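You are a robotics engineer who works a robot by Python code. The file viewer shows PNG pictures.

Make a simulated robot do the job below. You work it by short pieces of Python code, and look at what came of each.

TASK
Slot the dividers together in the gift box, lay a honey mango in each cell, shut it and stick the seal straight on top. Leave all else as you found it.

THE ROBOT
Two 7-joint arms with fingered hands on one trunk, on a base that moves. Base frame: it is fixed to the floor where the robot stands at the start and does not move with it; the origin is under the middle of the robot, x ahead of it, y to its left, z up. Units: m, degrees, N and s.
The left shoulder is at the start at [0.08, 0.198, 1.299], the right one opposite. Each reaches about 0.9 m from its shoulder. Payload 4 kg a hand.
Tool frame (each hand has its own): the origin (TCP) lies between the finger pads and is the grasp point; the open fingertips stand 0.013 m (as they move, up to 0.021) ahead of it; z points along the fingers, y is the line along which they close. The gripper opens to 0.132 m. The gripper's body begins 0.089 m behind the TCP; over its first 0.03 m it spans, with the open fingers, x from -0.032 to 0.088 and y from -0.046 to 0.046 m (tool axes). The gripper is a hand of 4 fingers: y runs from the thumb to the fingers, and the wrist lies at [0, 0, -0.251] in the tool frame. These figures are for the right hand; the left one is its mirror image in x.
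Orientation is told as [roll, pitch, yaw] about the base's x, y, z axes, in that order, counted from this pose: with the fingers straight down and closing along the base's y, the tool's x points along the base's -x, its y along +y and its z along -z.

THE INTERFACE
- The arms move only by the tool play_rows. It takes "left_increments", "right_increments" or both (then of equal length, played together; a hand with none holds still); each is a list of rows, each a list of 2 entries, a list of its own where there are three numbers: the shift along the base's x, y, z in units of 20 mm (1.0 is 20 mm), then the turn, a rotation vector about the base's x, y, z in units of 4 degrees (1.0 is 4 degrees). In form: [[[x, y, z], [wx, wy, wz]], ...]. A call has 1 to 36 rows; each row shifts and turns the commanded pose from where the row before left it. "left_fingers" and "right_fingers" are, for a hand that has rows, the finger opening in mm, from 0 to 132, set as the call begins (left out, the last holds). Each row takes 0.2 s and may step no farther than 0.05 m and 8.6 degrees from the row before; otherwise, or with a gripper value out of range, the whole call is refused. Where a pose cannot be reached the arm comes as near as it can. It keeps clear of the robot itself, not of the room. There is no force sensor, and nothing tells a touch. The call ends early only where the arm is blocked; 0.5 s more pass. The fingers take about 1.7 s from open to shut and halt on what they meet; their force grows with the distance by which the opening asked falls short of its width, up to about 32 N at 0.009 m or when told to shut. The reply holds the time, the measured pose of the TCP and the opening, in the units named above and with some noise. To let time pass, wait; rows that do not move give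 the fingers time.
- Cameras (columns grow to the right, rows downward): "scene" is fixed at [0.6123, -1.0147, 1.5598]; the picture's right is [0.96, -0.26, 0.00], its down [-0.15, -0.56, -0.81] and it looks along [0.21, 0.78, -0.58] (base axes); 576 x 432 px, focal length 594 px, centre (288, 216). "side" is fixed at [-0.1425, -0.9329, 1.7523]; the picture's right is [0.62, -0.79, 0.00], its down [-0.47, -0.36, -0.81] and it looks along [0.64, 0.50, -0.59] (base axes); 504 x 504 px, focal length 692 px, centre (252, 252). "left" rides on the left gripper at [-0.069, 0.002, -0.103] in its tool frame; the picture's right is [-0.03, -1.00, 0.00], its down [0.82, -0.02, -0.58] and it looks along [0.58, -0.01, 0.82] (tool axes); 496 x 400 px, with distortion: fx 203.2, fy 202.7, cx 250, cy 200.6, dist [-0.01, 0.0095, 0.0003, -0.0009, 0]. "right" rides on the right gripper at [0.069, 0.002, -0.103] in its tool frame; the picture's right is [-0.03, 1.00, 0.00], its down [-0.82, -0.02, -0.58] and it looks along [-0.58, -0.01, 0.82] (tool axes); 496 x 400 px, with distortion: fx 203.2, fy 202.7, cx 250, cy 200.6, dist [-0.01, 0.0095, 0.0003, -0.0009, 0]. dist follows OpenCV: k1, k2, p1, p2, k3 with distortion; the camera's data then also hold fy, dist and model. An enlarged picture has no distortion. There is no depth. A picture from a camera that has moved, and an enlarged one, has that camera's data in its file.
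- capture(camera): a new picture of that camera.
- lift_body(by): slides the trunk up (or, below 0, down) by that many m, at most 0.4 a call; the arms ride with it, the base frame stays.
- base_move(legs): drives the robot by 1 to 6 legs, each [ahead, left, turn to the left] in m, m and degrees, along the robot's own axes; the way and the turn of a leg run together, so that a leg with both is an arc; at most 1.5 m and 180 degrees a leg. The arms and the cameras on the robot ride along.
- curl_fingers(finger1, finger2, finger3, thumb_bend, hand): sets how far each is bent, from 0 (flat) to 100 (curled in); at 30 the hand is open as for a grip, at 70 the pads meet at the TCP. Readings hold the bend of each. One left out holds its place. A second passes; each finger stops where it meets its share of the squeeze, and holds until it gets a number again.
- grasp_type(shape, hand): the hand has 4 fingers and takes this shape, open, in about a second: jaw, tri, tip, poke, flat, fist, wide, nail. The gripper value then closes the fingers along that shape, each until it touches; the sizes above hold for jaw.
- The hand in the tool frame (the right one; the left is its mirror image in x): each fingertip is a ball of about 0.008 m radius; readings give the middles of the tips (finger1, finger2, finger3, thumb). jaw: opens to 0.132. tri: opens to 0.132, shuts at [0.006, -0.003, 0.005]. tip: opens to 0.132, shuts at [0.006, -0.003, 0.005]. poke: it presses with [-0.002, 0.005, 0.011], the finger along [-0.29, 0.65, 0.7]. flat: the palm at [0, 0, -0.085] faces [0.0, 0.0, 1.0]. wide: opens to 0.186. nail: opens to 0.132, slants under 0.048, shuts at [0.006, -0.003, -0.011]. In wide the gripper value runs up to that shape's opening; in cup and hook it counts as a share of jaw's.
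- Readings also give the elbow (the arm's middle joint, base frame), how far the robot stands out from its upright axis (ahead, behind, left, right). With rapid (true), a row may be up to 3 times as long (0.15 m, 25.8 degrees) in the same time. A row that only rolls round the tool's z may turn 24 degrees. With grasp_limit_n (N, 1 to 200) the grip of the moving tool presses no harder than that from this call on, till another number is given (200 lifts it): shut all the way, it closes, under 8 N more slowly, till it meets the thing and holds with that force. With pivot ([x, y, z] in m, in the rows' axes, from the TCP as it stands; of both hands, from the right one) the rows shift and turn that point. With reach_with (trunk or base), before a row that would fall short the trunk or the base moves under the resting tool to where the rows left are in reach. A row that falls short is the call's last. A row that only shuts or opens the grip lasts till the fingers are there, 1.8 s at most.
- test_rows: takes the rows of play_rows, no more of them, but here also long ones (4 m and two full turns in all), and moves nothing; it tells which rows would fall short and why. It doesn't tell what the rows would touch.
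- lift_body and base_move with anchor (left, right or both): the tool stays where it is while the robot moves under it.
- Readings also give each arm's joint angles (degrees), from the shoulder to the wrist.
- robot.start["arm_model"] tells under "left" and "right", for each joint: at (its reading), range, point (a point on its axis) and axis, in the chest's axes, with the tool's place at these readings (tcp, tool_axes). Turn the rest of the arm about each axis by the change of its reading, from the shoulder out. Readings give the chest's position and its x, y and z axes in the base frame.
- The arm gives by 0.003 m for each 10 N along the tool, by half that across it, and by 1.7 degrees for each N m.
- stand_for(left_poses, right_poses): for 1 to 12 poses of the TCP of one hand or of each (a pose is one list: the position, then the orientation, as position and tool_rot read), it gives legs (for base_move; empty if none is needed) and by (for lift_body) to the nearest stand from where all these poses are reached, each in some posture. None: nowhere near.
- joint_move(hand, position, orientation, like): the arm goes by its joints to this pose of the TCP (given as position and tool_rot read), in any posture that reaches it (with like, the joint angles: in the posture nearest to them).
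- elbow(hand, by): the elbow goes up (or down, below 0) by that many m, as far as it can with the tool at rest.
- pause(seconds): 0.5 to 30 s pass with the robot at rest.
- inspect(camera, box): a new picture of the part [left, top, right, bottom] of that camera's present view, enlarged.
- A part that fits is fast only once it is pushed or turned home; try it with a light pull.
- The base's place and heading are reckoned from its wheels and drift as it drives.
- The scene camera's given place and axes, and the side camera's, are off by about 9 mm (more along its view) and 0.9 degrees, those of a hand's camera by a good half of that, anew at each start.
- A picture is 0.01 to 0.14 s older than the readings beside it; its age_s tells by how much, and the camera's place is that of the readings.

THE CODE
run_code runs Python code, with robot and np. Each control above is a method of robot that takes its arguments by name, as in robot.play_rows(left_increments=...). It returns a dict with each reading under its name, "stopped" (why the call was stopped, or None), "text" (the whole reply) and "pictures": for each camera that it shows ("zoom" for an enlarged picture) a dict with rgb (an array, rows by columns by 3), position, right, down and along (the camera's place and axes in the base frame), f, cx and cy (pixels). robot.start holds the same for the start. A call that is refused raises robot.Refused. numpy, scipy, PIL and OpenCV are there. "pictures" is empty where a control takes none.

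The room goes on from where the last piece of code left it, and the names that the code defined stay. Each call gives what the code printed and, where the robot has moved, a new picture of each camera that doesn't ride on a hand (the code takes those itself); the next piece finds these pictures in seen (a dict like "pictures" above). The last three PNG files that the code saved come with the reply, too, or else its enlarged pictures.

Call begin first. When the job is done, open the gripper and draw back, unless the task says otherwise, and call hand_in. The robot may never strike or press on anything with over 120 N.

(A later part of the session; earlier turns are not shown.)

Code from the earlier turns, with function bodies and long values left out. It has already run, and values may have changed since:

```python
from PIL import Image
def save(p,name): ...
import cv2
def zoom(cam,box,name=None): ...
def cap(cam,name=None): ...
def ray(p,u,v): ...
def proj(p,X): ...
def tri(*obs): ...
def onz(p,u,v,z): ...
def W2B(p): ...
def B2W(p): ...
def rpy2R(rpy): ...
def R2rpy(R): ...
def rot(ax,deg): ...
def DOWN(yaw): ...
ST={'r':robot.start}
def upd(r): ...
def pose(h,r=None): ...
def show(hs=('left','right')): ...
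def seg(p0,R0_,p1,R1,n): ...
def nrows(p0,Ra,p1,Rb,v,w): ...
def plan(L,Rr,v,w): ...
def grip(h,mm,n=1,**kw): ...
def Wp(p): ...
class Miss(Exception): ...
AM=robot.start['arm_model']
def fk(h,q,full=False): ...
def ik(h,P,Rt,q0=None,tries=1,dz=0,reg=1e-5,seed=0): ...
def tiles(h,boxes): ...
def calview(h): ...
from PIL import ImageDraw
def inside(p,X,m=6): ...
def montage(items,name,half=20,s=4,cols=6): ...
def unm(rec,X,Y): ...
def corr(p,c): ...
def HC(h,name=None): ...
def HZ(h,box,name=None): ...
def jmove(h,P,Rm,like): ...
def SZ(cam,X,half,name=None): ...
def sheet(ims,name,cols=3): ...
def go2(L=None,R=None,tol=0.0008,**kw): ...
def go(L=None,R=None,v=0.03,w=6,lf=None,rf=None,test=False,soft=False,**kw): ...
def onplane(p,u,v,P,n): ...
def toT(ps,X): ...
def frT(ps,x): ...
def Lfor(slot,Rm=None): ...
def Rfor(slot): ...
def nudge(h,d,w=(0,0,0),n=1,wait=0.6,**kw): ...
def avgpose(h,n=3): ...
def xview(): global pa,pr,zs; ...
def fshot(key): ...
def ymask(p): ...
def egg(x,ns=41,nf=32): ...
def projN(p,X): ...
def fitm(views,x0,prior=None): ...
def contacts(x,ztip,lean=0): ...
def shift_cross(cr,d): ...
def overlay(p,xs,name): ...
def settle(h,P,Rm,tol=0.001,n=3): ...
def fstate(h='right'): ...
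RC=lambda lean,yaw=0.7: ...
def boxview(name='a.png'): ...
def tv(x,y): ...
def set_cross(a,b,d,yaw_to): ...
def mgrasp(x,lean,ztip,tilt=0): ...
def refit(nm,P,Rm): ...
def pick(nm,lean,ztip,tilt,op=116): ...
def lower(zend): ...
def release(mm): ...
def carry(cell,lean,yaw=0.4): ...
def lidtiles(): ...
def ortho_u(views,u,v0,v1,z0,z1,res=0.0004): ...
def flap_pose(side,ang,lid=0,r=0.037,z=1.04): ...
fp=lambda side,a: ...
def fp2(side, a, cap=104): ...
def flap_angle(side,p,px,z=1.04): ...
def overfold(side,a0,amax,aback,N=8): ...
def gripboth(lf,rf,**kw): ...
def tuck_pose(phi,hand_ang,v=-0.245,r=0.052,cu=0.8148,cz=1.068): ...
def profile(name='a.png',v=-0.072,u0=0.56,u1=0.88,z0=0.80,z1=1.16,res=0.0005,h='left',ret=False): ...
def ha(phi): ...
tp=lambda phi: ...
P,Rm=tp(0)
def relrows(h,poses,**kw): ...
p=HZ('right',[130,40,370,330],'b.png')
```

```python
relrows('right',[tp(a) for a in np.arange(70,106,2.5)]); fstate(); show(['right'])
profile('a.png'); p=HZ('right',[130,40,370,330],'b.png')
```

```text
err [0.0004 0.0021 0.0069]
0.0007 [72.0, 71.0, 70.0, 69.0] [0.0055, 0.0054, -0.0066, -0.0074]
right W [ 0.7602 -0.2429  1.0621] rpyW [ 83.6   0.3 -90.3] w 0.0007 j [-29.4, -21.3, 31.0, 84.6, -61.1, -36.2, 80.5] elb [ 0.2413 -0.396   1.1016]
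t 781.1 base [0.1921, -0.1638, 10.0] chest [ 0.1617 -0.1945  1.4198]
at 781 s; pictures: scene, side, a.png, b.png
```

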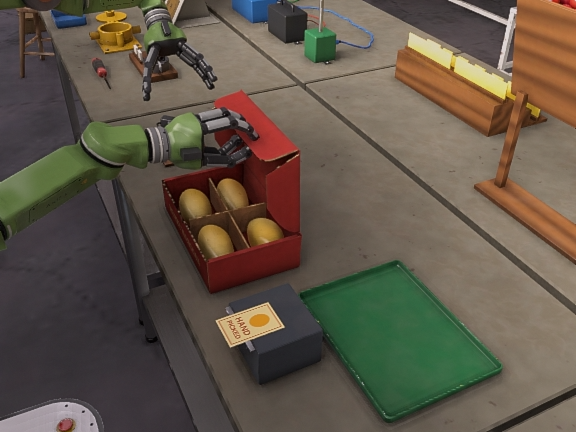

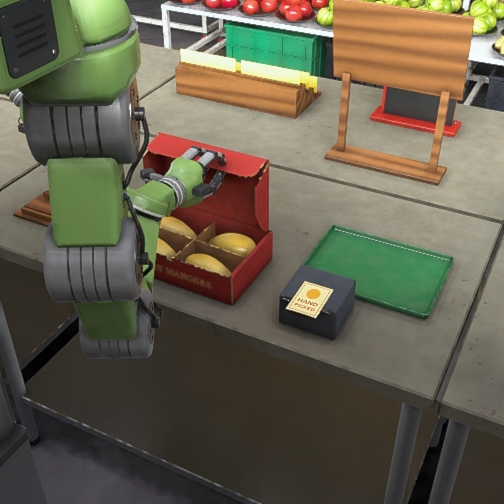

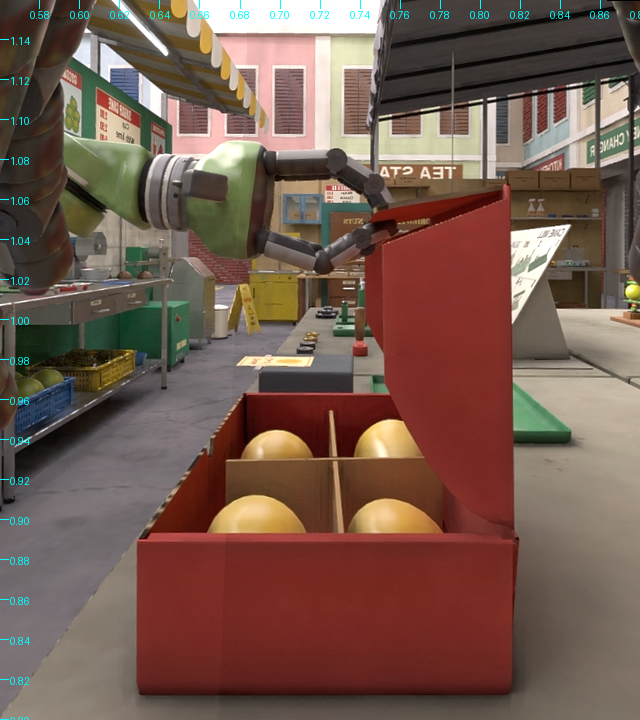

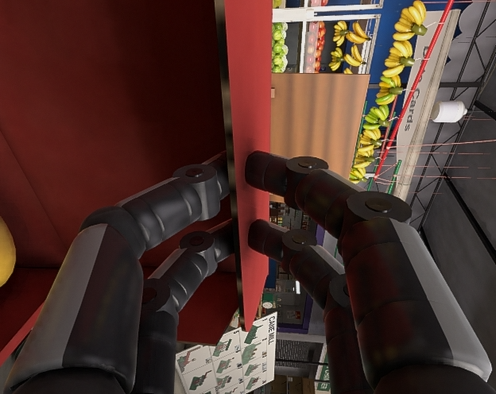

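```python
relrows('right',[tp(a) for a in np.arange(105,66,-2.5)]); fstate()
grip('right',30); upd(robot.pause(seconds=0.5))
p0,Ra=pose('right'); go(R=(p0-Ra[:,2]*0.05,Ra),v=0.01); upd(robot.pause(seconds=0.6)); show(['right'])
profile('a.png')
```

```text
err [-0.      0.0013  0.0008]
0.0007 [71.0, 71.0, 70.0, 69.0] [0.0055, 0.0054, -0.0066, -0.0066]
right W [ 0.7202 -0.243   1.1175] rpyW [ 59.7   0.1 -90.5] w 0.0298 j [-30.3, -34.2, 60.1, 89.5, -8.9, -73.9, 51.8] elb [ 0.2487 -0.3911  1.1483]
t 789.4 base [0.1921, -0.1638, 10.0] chest [ 0.1632 -0.1963  1.4195]
at 789 s; pictures: scene, side, a.png
```

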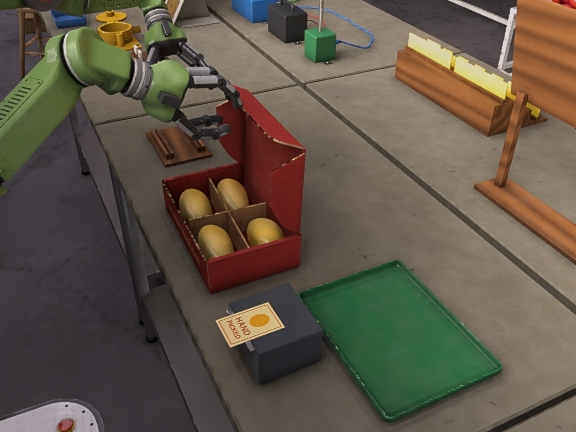

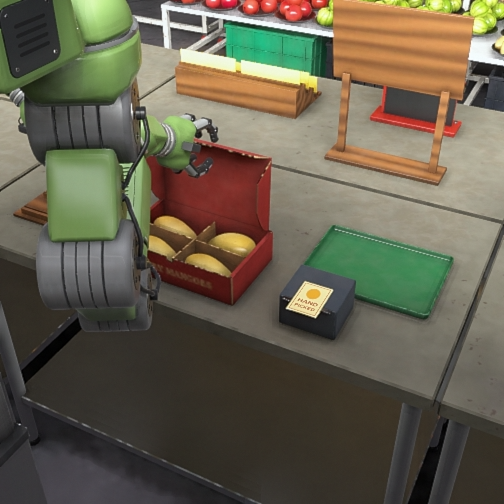

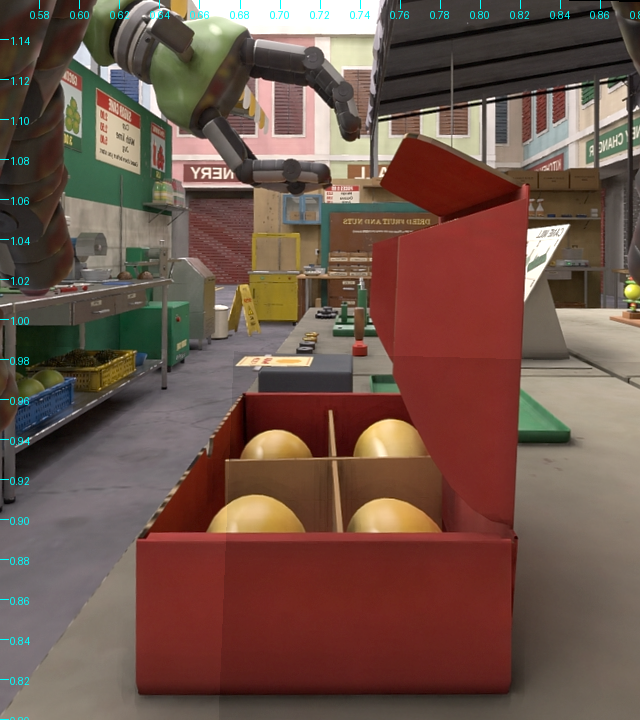

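```python
HG=np.array([0.8135,0.0,0.896]); BYAW=-0.7; BCv=-0.2075
def lidpt(al,a,b,v):
    e1=np.array([-np.cos(np.radians(al)),0,np.sin(np.radians(al))]);e2=np.array([np.sin(np.radians(al)),0,np.cos(np.radians(al))])
    return np.array([HG[0],BCv,HG[2]])+rot('z',BYAW)@(a*e1+b*e2+[0,v-BCv,0])
def push_pose(al,v=-0.225,lean=10,s=0.158):
    Rm=rot('z',BYAW)@rot('y',-lean)@DOWN(0); return lidpt(al,s,0.0085,v)-Rm@np.array([0.018,0,0.005]),Rm
P,Rm=push_pose(97)
wp=[([0.72,-0.24,1.14],rot('y',-25)@DOWN(-45)),([0.78,-0.23,1.14],Rm),([P[0],P[1],1.13],Rm),(P,Rm)]+[push_pose(a) for a in range(92,15,-8)]
go(R=wp,test=True,v=0.04,w=8); print(P)
```

```text
every row is in reach
[ 0.8578 -0.2255  1.0598]
at 789 s; pictures: scene, side
```

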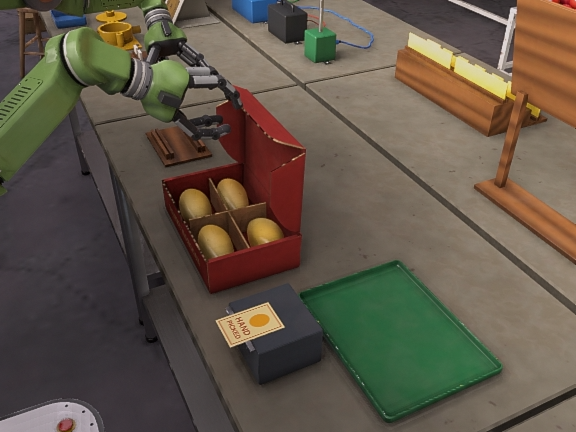

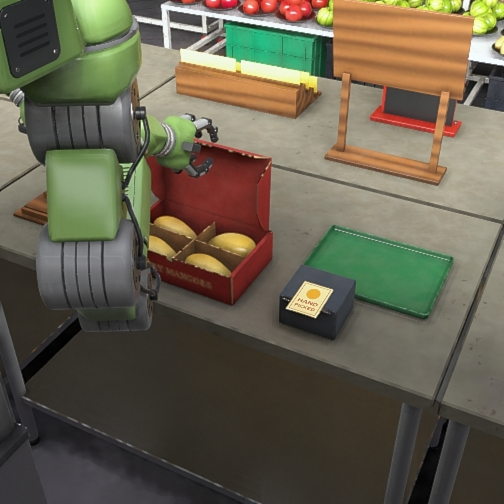

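```python
go(R=wp[:3],v=0.025,w=7,rf=0,grasp_limit_n=30); go(R=wp[3],v=0.012); settle('right',*wp[3],tol=0.0015)
a0=profile(None)
relrows('right',[push_pose(a) for a in np.arange(97,69,-1.5)])
a1=profile(None); sheet([a0,a1],'a.png',2); zoom('scene',[150,110,330,300],'b.png')
```

```text
OFF right [ 0.0018 -0.0025 -0.0024] 0.3
OFF right [-0.0014 -0.0004  0.0027] 0.3
err [-0.001  -0.0009 -0.0015]
at 805 s; pictures: scene, side, a.png, b.png
```

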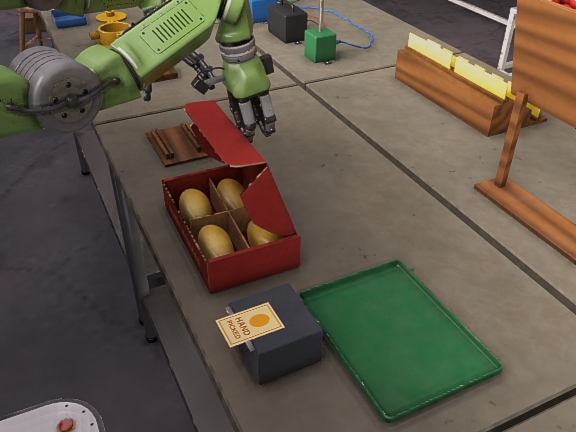

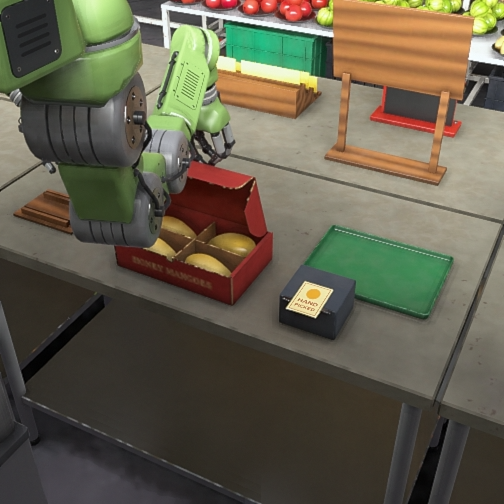

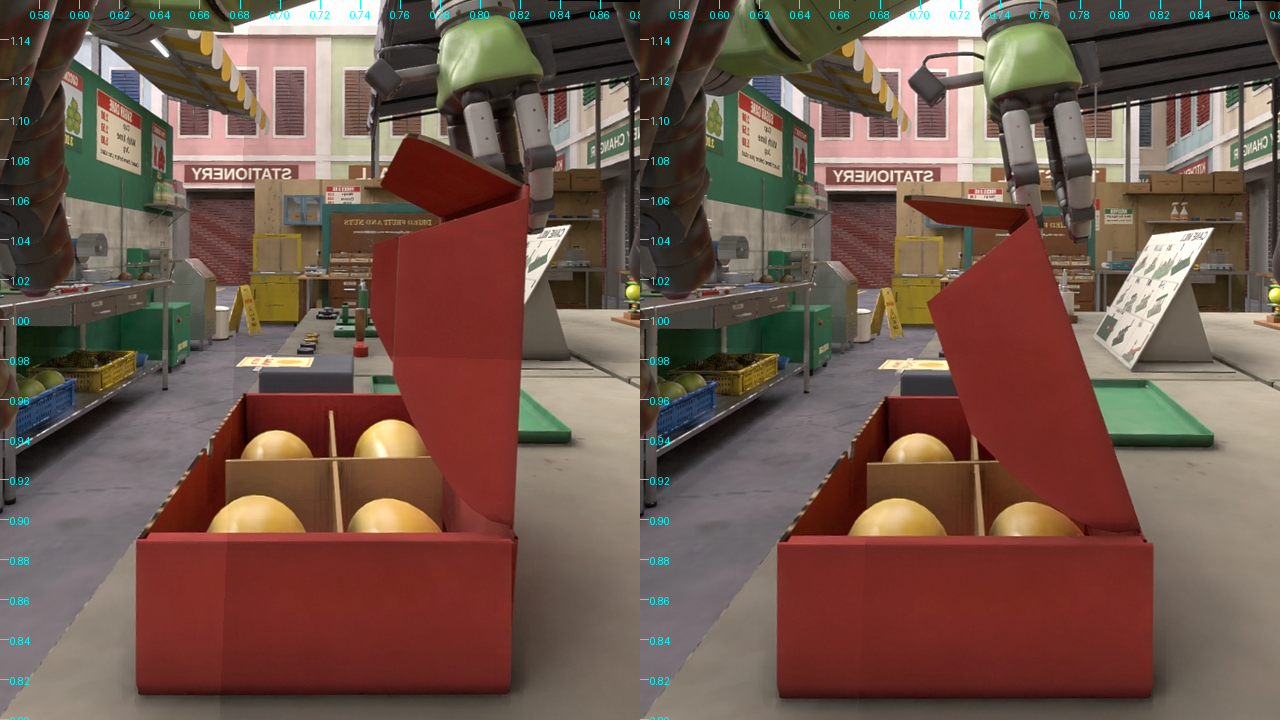

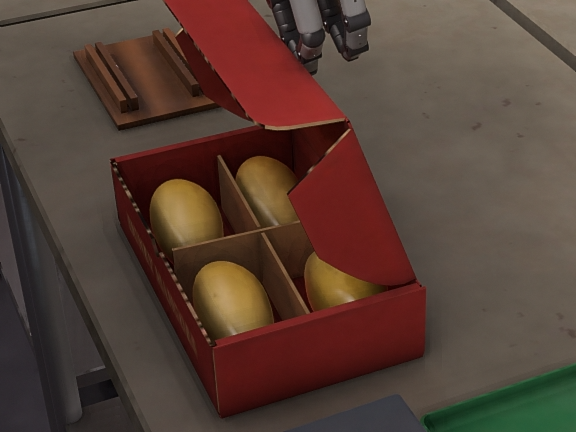

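```python
relrows('right',[push_pose(a) for a in np.arange(70,54.9,-1.5)]); a0=profile(None,z1=1.10); s0=zoom('scene',[150,140,320,300])['rgb']
relrows('right',[push_pose(a) for a in np.arange(55,42.9,-1.5)]); a1=profile(None,z1=1.10); s1=zoom('scene',[150,140,320,300])['rgb']
sheet([a0,a1],'a.png',2); sheet([s0,s1],'b.png',2)
```

```text
err [ 0.0015 -0.0005 -0.0003]
err [ 0.0002 -0.0021 -0.0014]
at 810 s; pictures: scene, side, a.png, b.png
```

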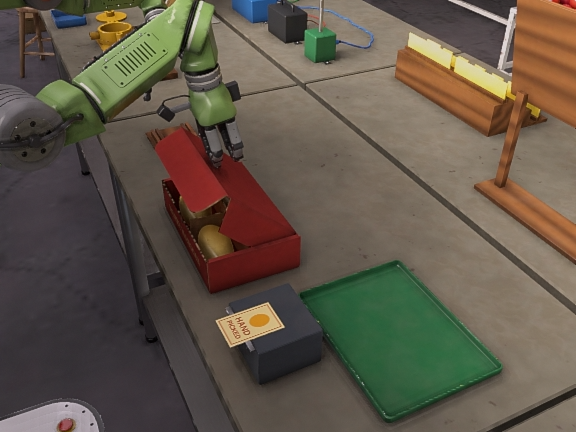

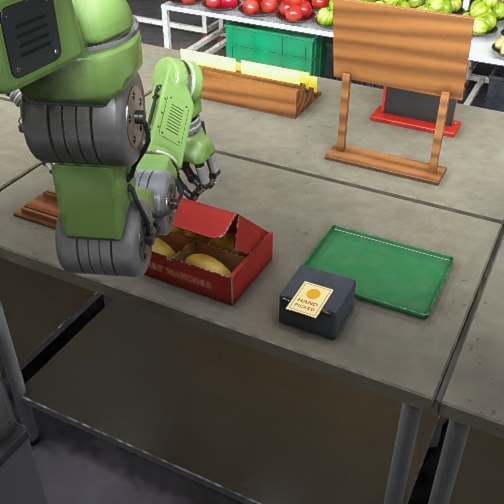

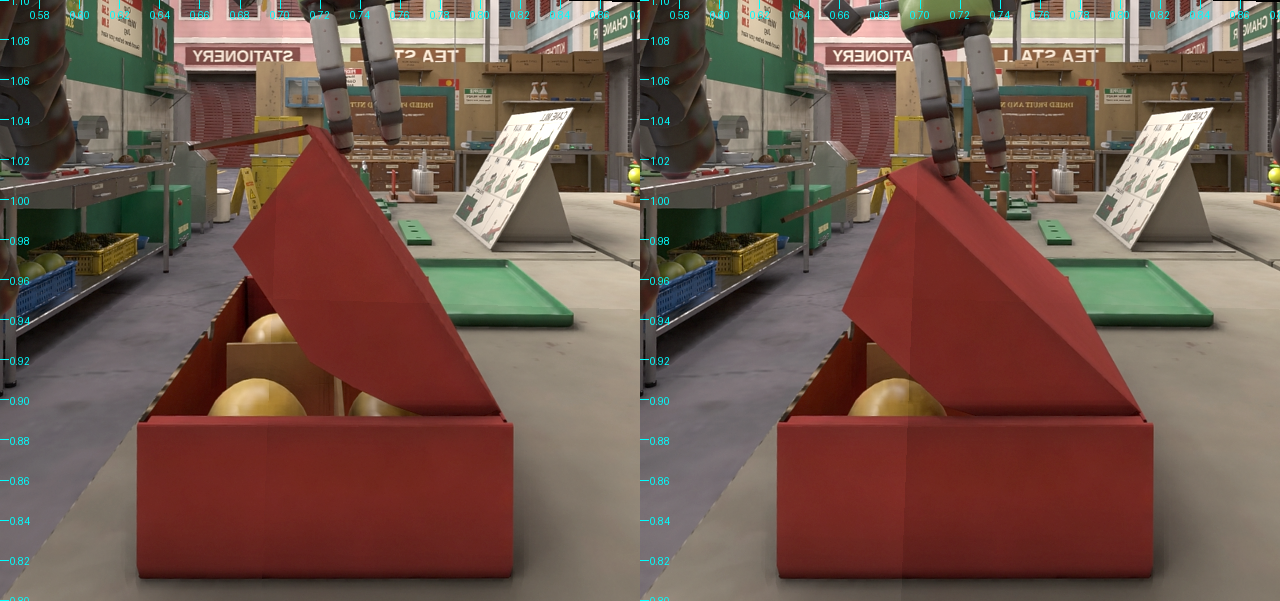

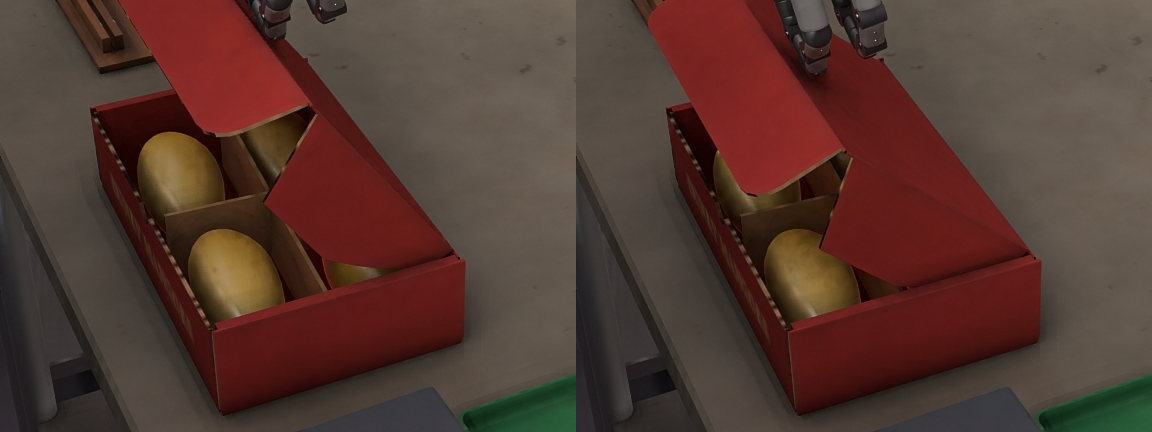

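```python
relrows('right',[push_pose(a) for a in np.arange(43,30.9,-1.5)]); a0=profile(None,z1=1.10); s0=zoom('scene',[150,140,320,300])['rgb']
relrows('right',[push_pose(a) for a in np.arange(31,21.9,-1.5)]); a1=profile(None,z1=1.10); s1=zoom('scene',[150,140,320,300])['rgb']
sheet([a0,a1],'a.png',2); sheet([s0,s1],'b.png',2)
```

```text
err [-0.0014 -0.0015 -0.0004]
err [ 0.     -0.0024  0.0007]
at 815 s; pictures: scene, side, a.png, b.png
```

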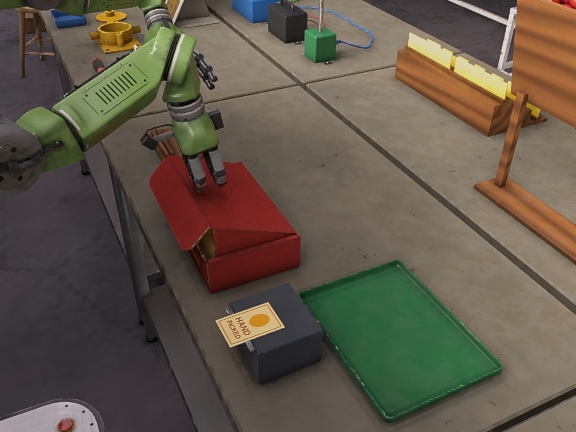

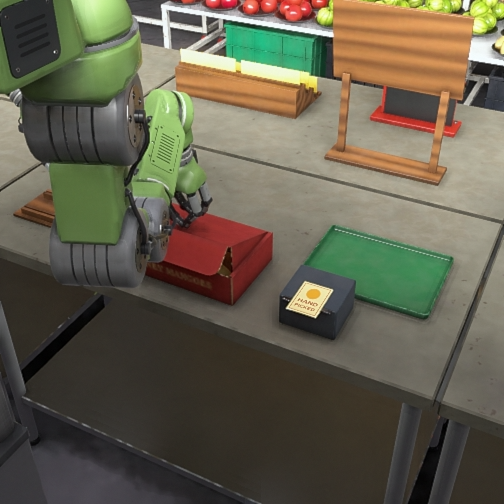

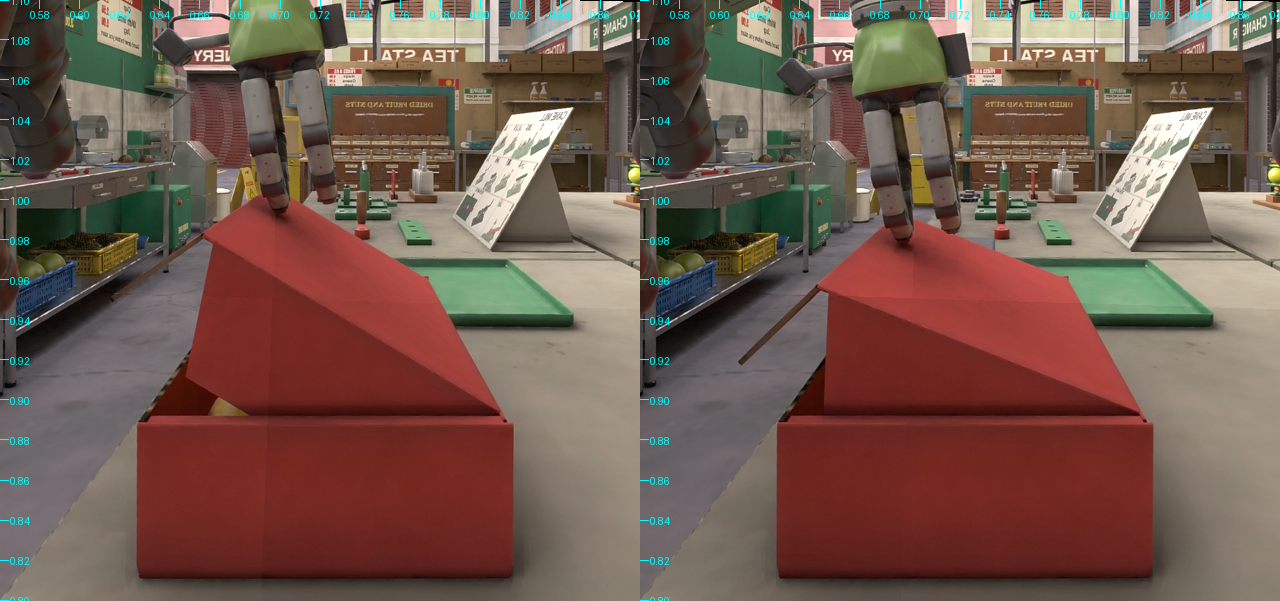

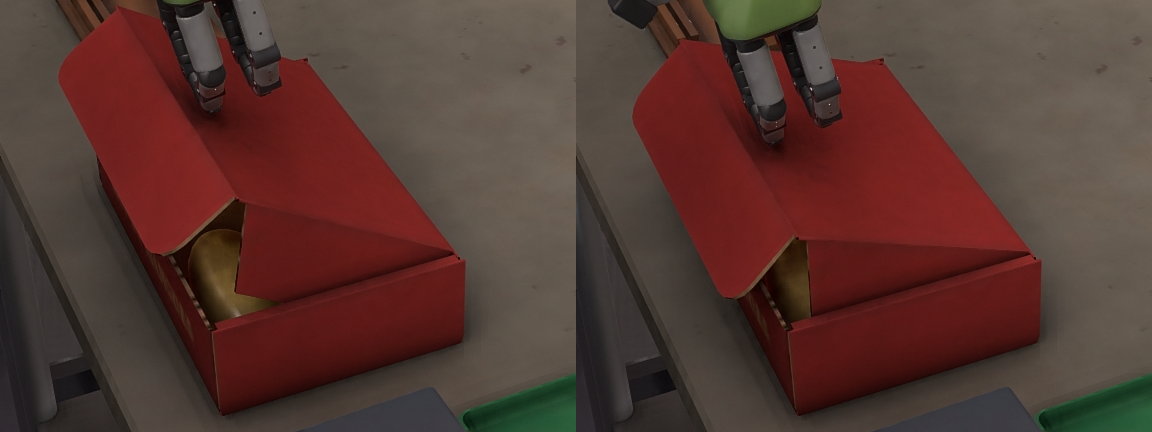

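```python
relrows('right',[push_pose(a) for a in np.arange(22,14.9,-1.0)]); a0=profile(None,z1=1.10); s0=zoom('scene',[150,140,320,300])['rgb']
relrows('right',[push_pose(a) for a in np.arange(15,58,2.0)]); a1=profile(None,z1=1.10); s1=zoom('scene',[150,140,320,300])['rgb']
sheet([a0,a1],'a.png',2); sheet([s0,s1],'b.png',2)
```

```text
err [ 0.     -0.0018 -0.0002]
err [-0.0011  0.0002 -0.0019]
at 823 s; pictures: scene, side, a.png, b.png
```

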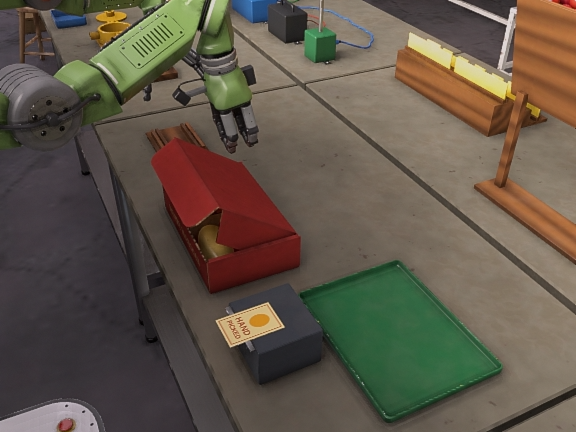

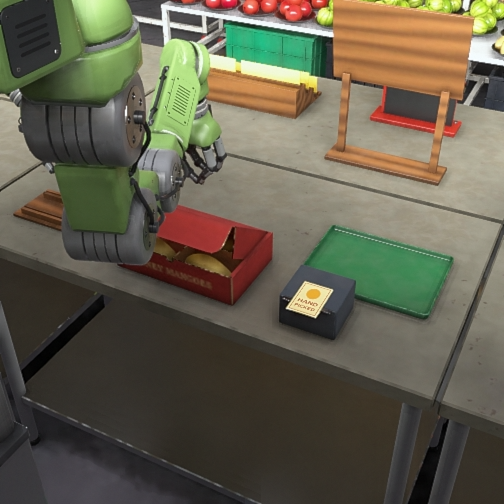

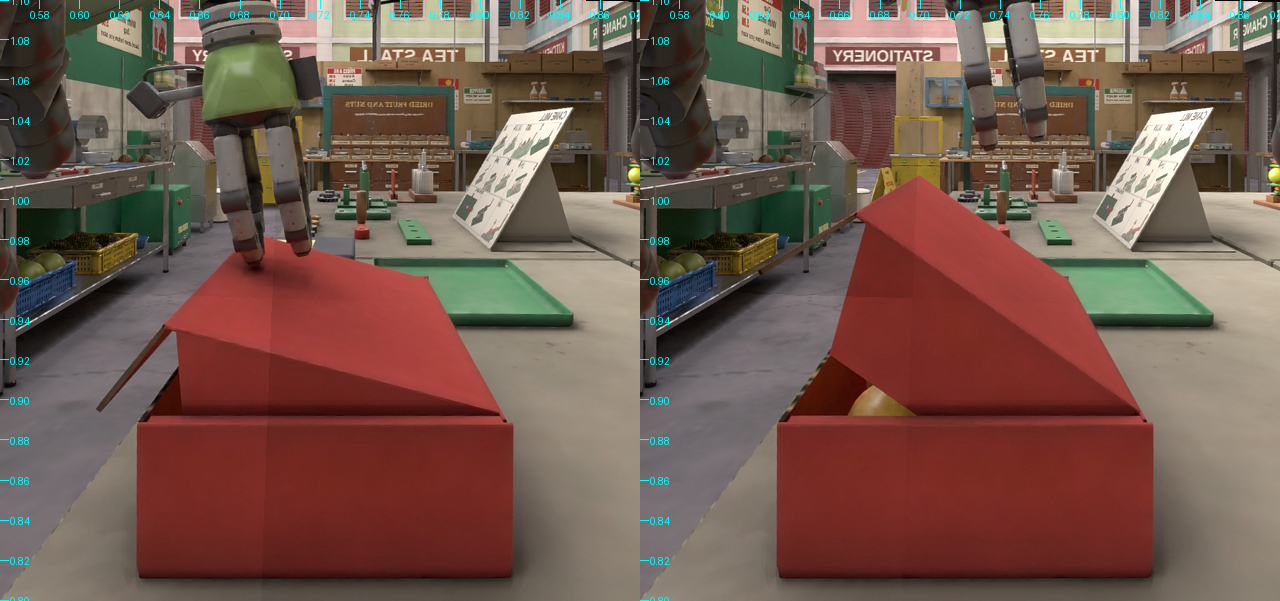

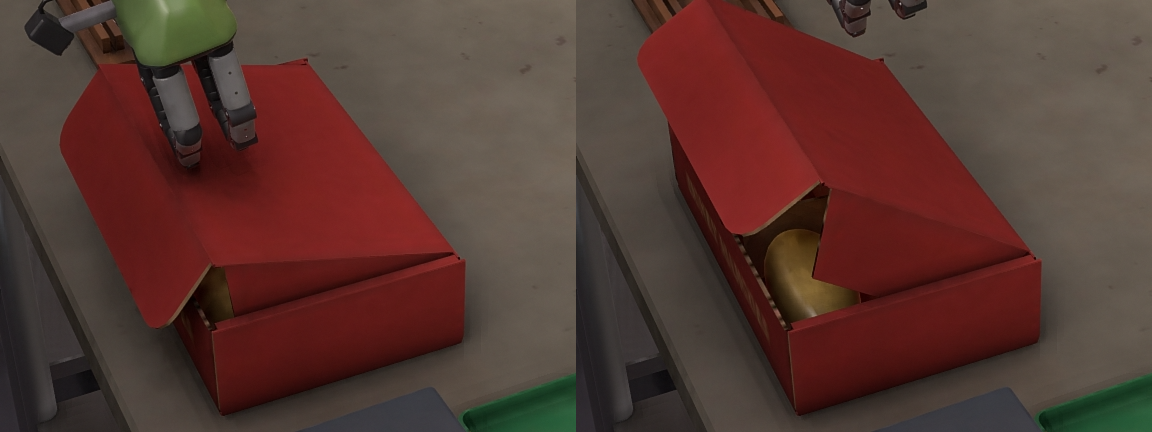

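```python
import inspect as _i
show()
zoom('scene',[150,140,320,300],'z1.png')
```

```text
left W [0.7372 0.0982 1.023 ] rpyW [ 0.5 50.  90.2] w 0.1321 j [30.7, 39.1, 31.1, 11.3, 94.9, -136.4, -155.7] elb [0.4769 0.1398 1.2686]
right W [ 0.7502 -0.2241  1.0393] rpyW [-0.1 -9.9 -1. ] w 0.0 j [-20.4, 9.1, 58.1, 42.3, 39.8, -124.6, -26.3] elb [ 0.421  -0.328   1.2233]
t 822.7 base [0.1921, -0.1638, 10.0] chest [ 0.1627 -0.1944  1.4188]
at 823 s; pictures: z1.png
```

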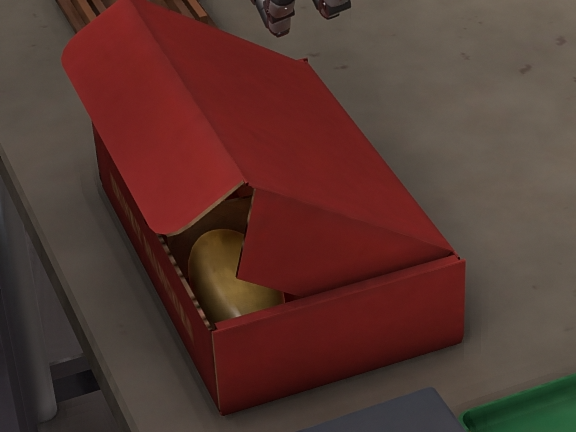

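```python
profile('a.png',z1=1.08)
cap('scene','b.png'); cap('side','c.png')
```

```text
at 823 s; pictures: a.png, b.png, c.png
```

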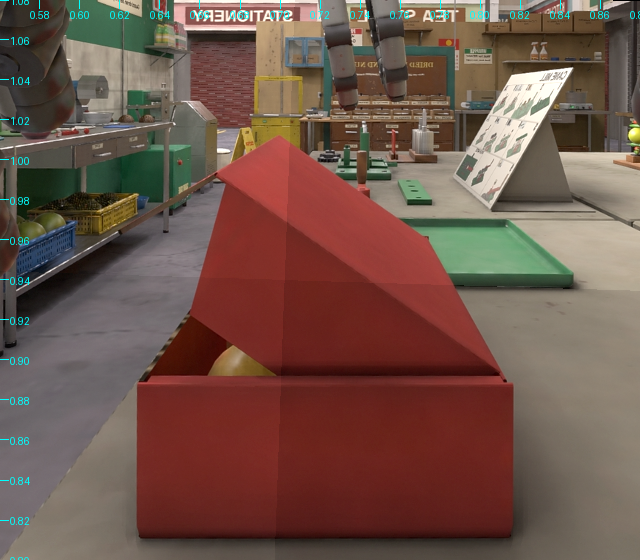

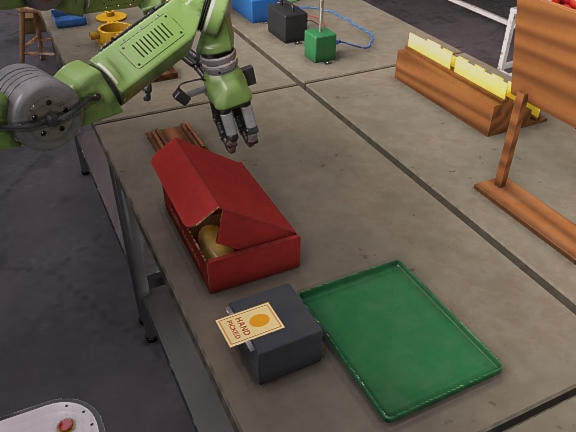

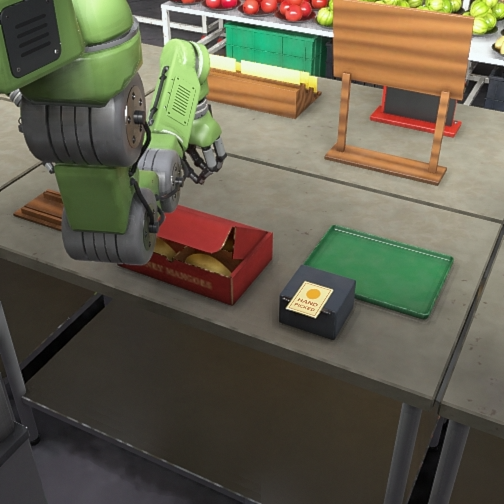

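```python
print(np.array(AM['left']['range']).tolist()); print(np.array(AM['right']['range']).tolist())
H2=np.array([0.810,0.895])
def lf2(al,a,b):
    A=np.radians(al); return H2+a*np.array([-np.cos(A),np.sin(A)])+b*np.array([np.sin(A),np.cos(A)])
def tk(al,ph,b,off=0.0):
    F=np.radians(ph); return lf2(al,0.172+b*np.cos(F)+off*np.sin(F),-b*np.sin(F)+off*np.cos(F))
def strad(low,lean,v=-0.215,ylow=-0.029,zt=0.011):
    Rm=rot('z',BYAW)@rot('y',-lean)@DOWN(-90)
    P=np.array([low[0],v,low[1]])-Rm@np.array([0,ylow,zt]); return P,Rm
for du in (0,0.03,0.05,0.08):
    print('du',du)
    for nm,(P,Rm) in dict(s=strad(tk(35,67,0.038,0.008),30),e=strad(tk(17,100,0.038,0.008),37)).items():
        q,e=ik('right',P-[du,0,0],Rm); print(' R',nm,P.round(3),q.round(0),round(e,4))
    for yaw in (0,):
      for q0 in ([0,10,-30,40,100,-110,-100],[0,10,-30,40,100,-110,100]):
        q,e=ik('left',np.array([0.843-du,-0.16,0.878]),DOWN(yaw),q0=q0); print(' L',yaw,q.round(0),round(e,4))
```

```text
[[-107.0, 107.0], [-66.0, 124.0], [-26.0, 95.0], [2.0, 147.0], [-164.0, 164.0], [-164.0, 164.0], [-172.0, 172.0]]
[[-107.0, 107.0], [-66.0, 124.0], [-26.0, 95.0], [2.0, 147.0], [-164.0, 164.0], [-164.0, 164.0], [-172.0, 172.0]]
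du 0
 R s [ 0.652 -0.215  1.004] [ -32.  -29.   61.   78.   16. -102.   62.] 0.0
 R e [ 0.649 -0.215  0.935] [-35. -29.  48.  80.   1. -81.  61.] 0.0
 L 0 [ -24.   50.  -12.   55.   28. -117. -172.] 0.1602
 L 0 [-15.  64. -12.  19.  22. -77. 127.] 0.0267
du 0.03
 R s [ 0.652 -0.215  1.004] [ -35.  -34.   61.   84.   16. -104.   65.] 0.0
 R e [ 0.649 -0.215  0.935] [-38. -34.  48.  84.   0. -83.  65.] 0.0
 L 0 [ -22.   45.  -12.   66.   42. -132. -172.] 0.145
 L 0 [-16.  64. -12.  19.  23. -81. 129.] 0.0092
du 0.05
 R s [ 0.652 -0.215  1.004] [ -37.  -37.   60.   88.   15. -105.   68.] 0.0
 R e [ 0.649 -0.215  0.935] [-41. -36.  47.  88.  -1. -84.  68.] 0.0
 L 0 [ -22.   43.  -12.   70.   48. -138. -172.] 0.1344
 L 0 [-16.  57. -10.  30.  27. -91. 133.] 0.0
du 0.08
 R s [ 0.652 -0.215  1.004] [ -41.  -41.   59.   94.   15. -107.   72.] 0.0
 R e [ 0.649 -0.215  0.935] [-45. -40.  46.  92.  -2. -86.  73.] 0.0
 L 0 [ -21.   40.  -12.   75.   55. -145. -172.] 0.1182
 L 0 [ -17.   43.   -6.   50.   33. -105.  140.] 0.0
at 823 s; pictures: none, as the robot has not moved
```

```python
r=upd(robot.base_move(legs=[[0.06,0,0]])); print(r['stopped'])
go(L=([0.737,0.10,1.022],rot('x',-50)@DOWN(90)),R=([0.74,-0.225,1.09],DOWN(0)))
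upd(robot.pause(seconds=1)); show()
profile('a.png',z1=1.08)
```

```text
None
OFF left [-0.0058 -0.0013  0.0032] 0.5
OFF right [-0.0035  0.0006  0.0042] 0.5
left W [0.7322 0.1002 1.026 ] rpyW [-0.7 50.  89.6] w 0.1321 j [34.5, 14.9, 56.6, 15.2, 103.8, -147.9, -146.3] elb [0.4745 0.1186 1.2427]
right W [ 0.7382 -0.2245  1.093 ] rpyW [-0.1 -0.5  0.2] w 0.0 j [-21.6, -0.6, 80.4, 32.6, 58.4, -146.2, -10.3] elb [ 0.4583 -0.3337  1.2614]
t 827.2 base [0.2501, -0.158, 9.9] chest [ 0.2212 -0.1943  1.4241]
at 827 s; pictures: scene, side, a.png
```

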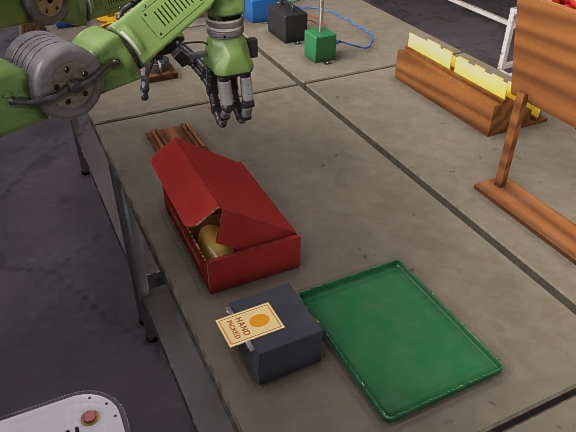

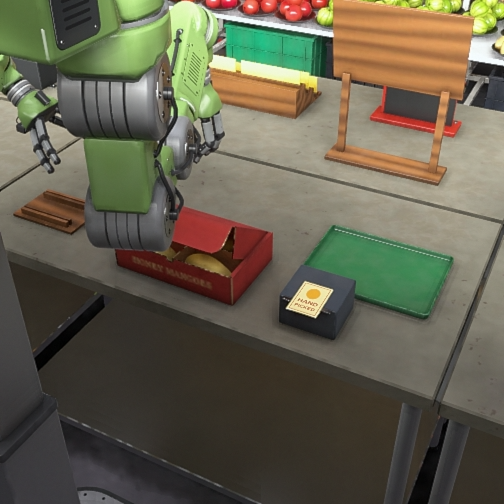

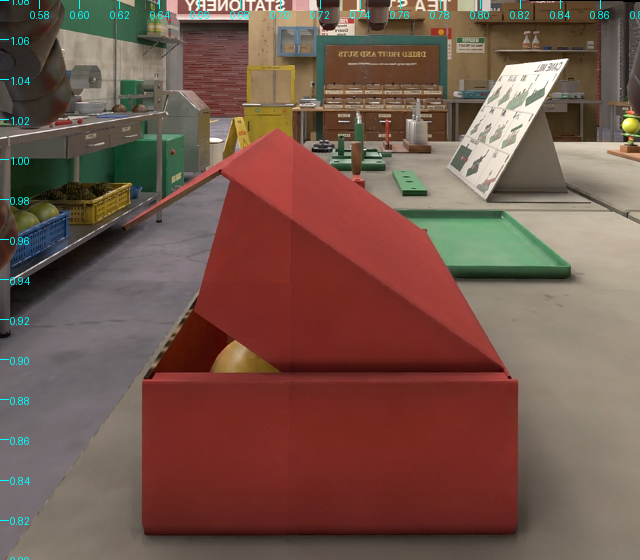

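```python
RS=lambda lean: rot('z',BYAW)@rot('y',-lean)@DOWN(-90)
go(R=[([0.72,-0.25,1.08],rot('y',-15)@DOWN(-45)),([0.67,-0.25,1.075],RS(30))],rf=42)
go(L=[([0.72,0.09,1.04],DOWN(90)),([0.72,0.09,1.03],DOWN(180)),([0.73,0.09,1.02],DOWN(270)),([0.76,0.07,1.0],DOWN(359.3))])
upd(robot.pause(seconds=0.6)); show(); fstate('right'); fstate('left')
```

```text
OFF left [ 0.0026 -0.0027 -0.0019] 0.4
left W [0.7624 0.0675 0.9981] rpyW [ 0.   0.1 -0.5] w 0.1321 j [8.6, -3.5, 90.7, 7.3, 38.7, -116.2, 120.0] elb [0.4557 0.0216 1.2612]
right W [ 0.6686 -0.2499  1.0759] rpyW [ 29.9   0.1 -90.8] w 0.0416 j [-31.1, -54.5, 92.0, 78.4, 20.0, -109.1, 63.3] elb [ 0.2934 -0.3992  1.1949]
t 844.1 base [0.2501, -0.158, 9.9] chest [ 0.2221 -0.1963  1.4018]
0.0416 [57.0, 58.0, 58.0, 57.0] [0.0292, 0.0284, -0.0277, -0.0289]
0.1321 [30.0, 30.0, 30.0, 30.0] [0.0742, 0.0739, -0.0746, -0.0742]
at 844 s; pictures: scene, side
```

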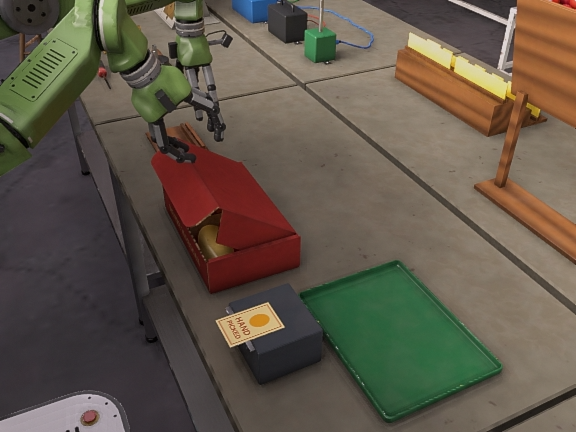

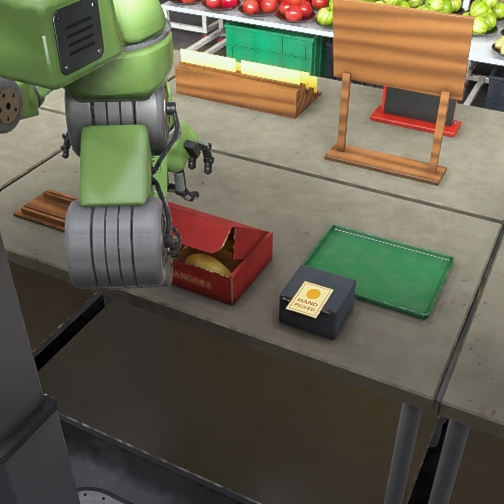

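```python
zoom('scene',[110,30,290,190],'a.png'); HC('right','b.png'); HC('left','c.png')
print(ST['r']['right_fingertips'])
```

```text
[[0.0177, 0.0292, 0.0051], [-0.0183, 0.0284, 0.0057], [-0.0179, -0.0277, 0.0058], [0.0183, -0.0289, 0.0051]]
at 844 s; pictures: a.png, b.png, c.png
```

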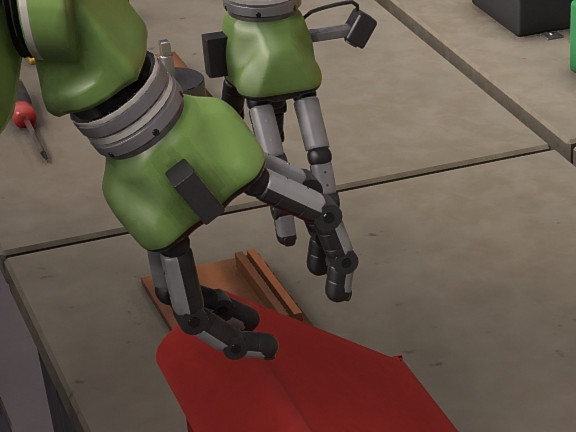

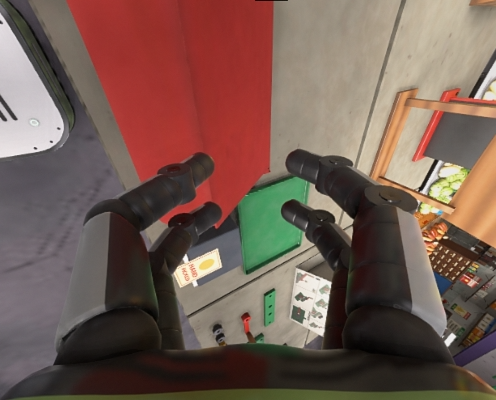

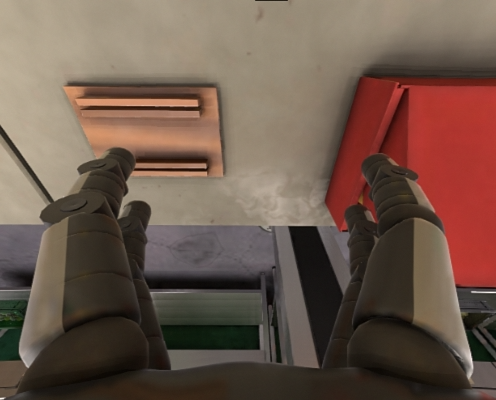

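```python
RB=DOWN(359.3)
wp=[([0.83,0.03,0.97],RB),([0.862,-0.04,0.955],RB),([0.862,-0.16,0.945],RB),([0.858,-0.16,0.90],RB)]
go(L=wp,test=True)
```

```text
every row is in reach
at 844 s; pictures: scene, side
```

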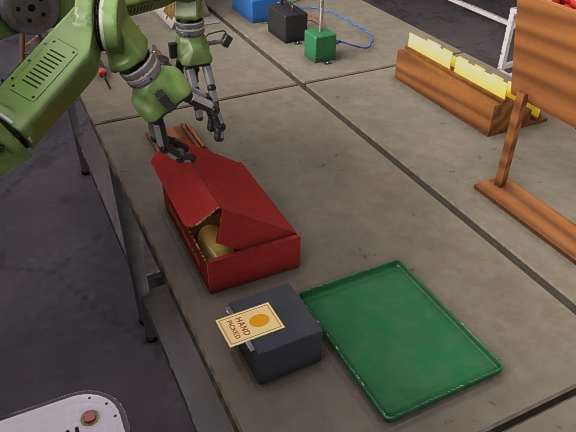

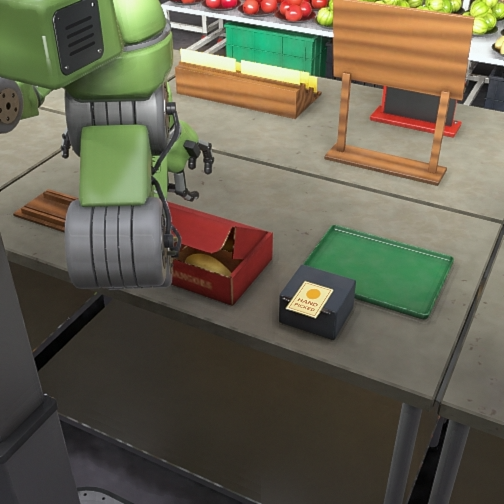

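```python
go(L=wp,v=0.025)
print(settle('left',np.array([0.858,-0.16,0.90]),RB)); show()
zoom('scene',[150,90,350,290],'a.png'); pl=HC('left','b.png'); print(ST['r']['left_fingertips'])
```

```text
[ 0.0007 -0.0006  0.0002]
left W [ 0.8587 -0.1606  0.9002] rpyW [-0.2  0.1 -0.5] w 0.1321 j [-15.7, 46.6, 24.3, 4.4, 26.6, -89.6, 131.9] elb [ 0.5808 -0.0827  1.2652]
right W [ 0.6686 -0.2508  1.0764] rpyW [ 29.9   0.2 -90.8] w 0.0416 j [-31.2, -56.4, 94.4, 77.0, 19.3, -107.7, 62.9] elb [ 0.2915 -0.3964  1.1989]
t 849.8 base [0.2501, -0.158, 9.9] chest [ 0.2209 -0.1971  1.4002]
[[-0.0179, 0.0742, 0.0048], [0.0185, 0.0739, 0.0052], [0.0183, -0.0746, 0.0051], [-0.0173, -0.0742, 0.0058]]
at 850 s; pictures: scene, side, a.png, b.png
```

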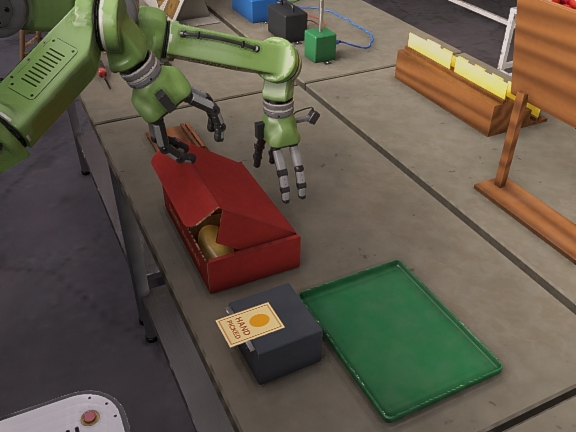

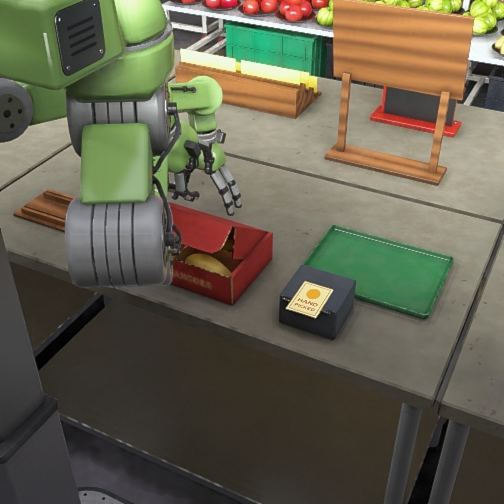

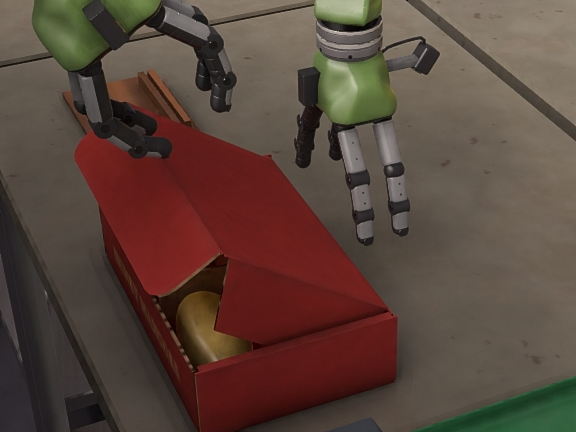

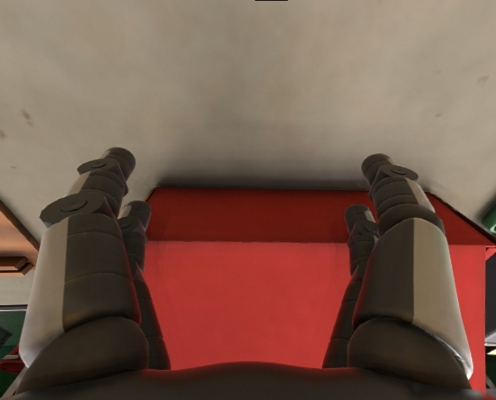

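```python
p=HZ('left',[130,150,400,270],'a.png')
g=p['rgb'].astype(float); print(g.shape)
for x in (120,200,280,360,420):
    c=g[:,x-5:x+5].mean(1); red=c[:,0]-c[:,1]
    d1=np.diff(cv2.GaussianBlur(red[:,None],(1,5),0)[:,0]); d2=np.diff(cv2.GaussianBlur(c[:,0][:,None],(1,5),0)[:,0])
    H=len(red); y1=np.argmax(d1[:int(H*0.5)])+1; y2=int(H*0.55)+np.argmax(d2[int(H*0.55):])+1
    print(x,y1,y2,onz(p,x,y1,0.819).round(4),onz(p,x,y2,0.895).round(4))
```

```text
(394, 496, 3)
120 156 255 [ 0.8122 -0.1037  0.819 ] [ 0.8126 -0.1203  0.895 ]
200 158 257 [ 0.8116 -0.1493  0.819 ] [ 0.8119 -0.1526  0.895 ]
280 159 257 [ 0.8116 -0.1952  0.819 ] [ 0.8124 -0.185   0.895 ]
360 160 258 [ 0.8116 -0.2412  0.819 ] [ 0.8123 -0.2176  0.895 ]
420 162 298 [ 0.8107 -0.2762  0.819 ] [ 0.787  -0.2505  0.895 ]
at 850 s; pictures: a.png
```

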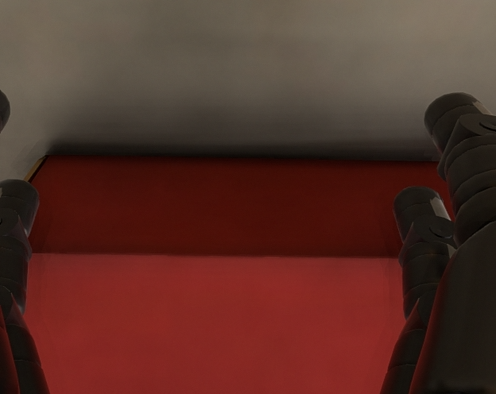

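```python
RB=DOWN(359.5)
go(L=[([0.852,-0.16,0.880],RB),([0.843,-0.16,0.880],RB)],v=0.006)
print(settle('left',np.array([0.840,-0.16,0.880]),RB,tol=0.0007)); show()
zoom('scene',[150,90,350,290],'a.png'); p=HZ('left',[90,120,430,330],'b.png'); print(ST['r']['left_fingertips'])
```

```text
[-0.0014 -0.0022 -0.0011]
left W [ 0.8386 -0.1622  0.8789] rpyW [ 0.3  0.1 -0.5] w 0.1318 j [-16.6, 39.4, 30.5, 4.0, 25.4, -88.0, 132.2] elb [ 0.5648 -0.081   1.2511]
right W [ 0.6688 -0.2507  1.0763] rpyW [ 29.9   0.2 -90.8] w 0.0416 j [-31.2, -57.6, 95.6, 75.9, 18.6, -106.2, 62.5] elb [ 0.2877 -0.4009  1.2027]
t 855.7 base [0.2501, -0.158, 9.9] chest [ 0.2225 -0.1968  1.404 ]
[[-0.0179, 0.0742, 0.0048], [0.0182, 0.0755, 0.0044], [0.0183, -0.0746, 0.0051], [-0.0173, -0.0742, 0.0058]]
at 856 s; pictures: scene, side, a.png, b.png
```

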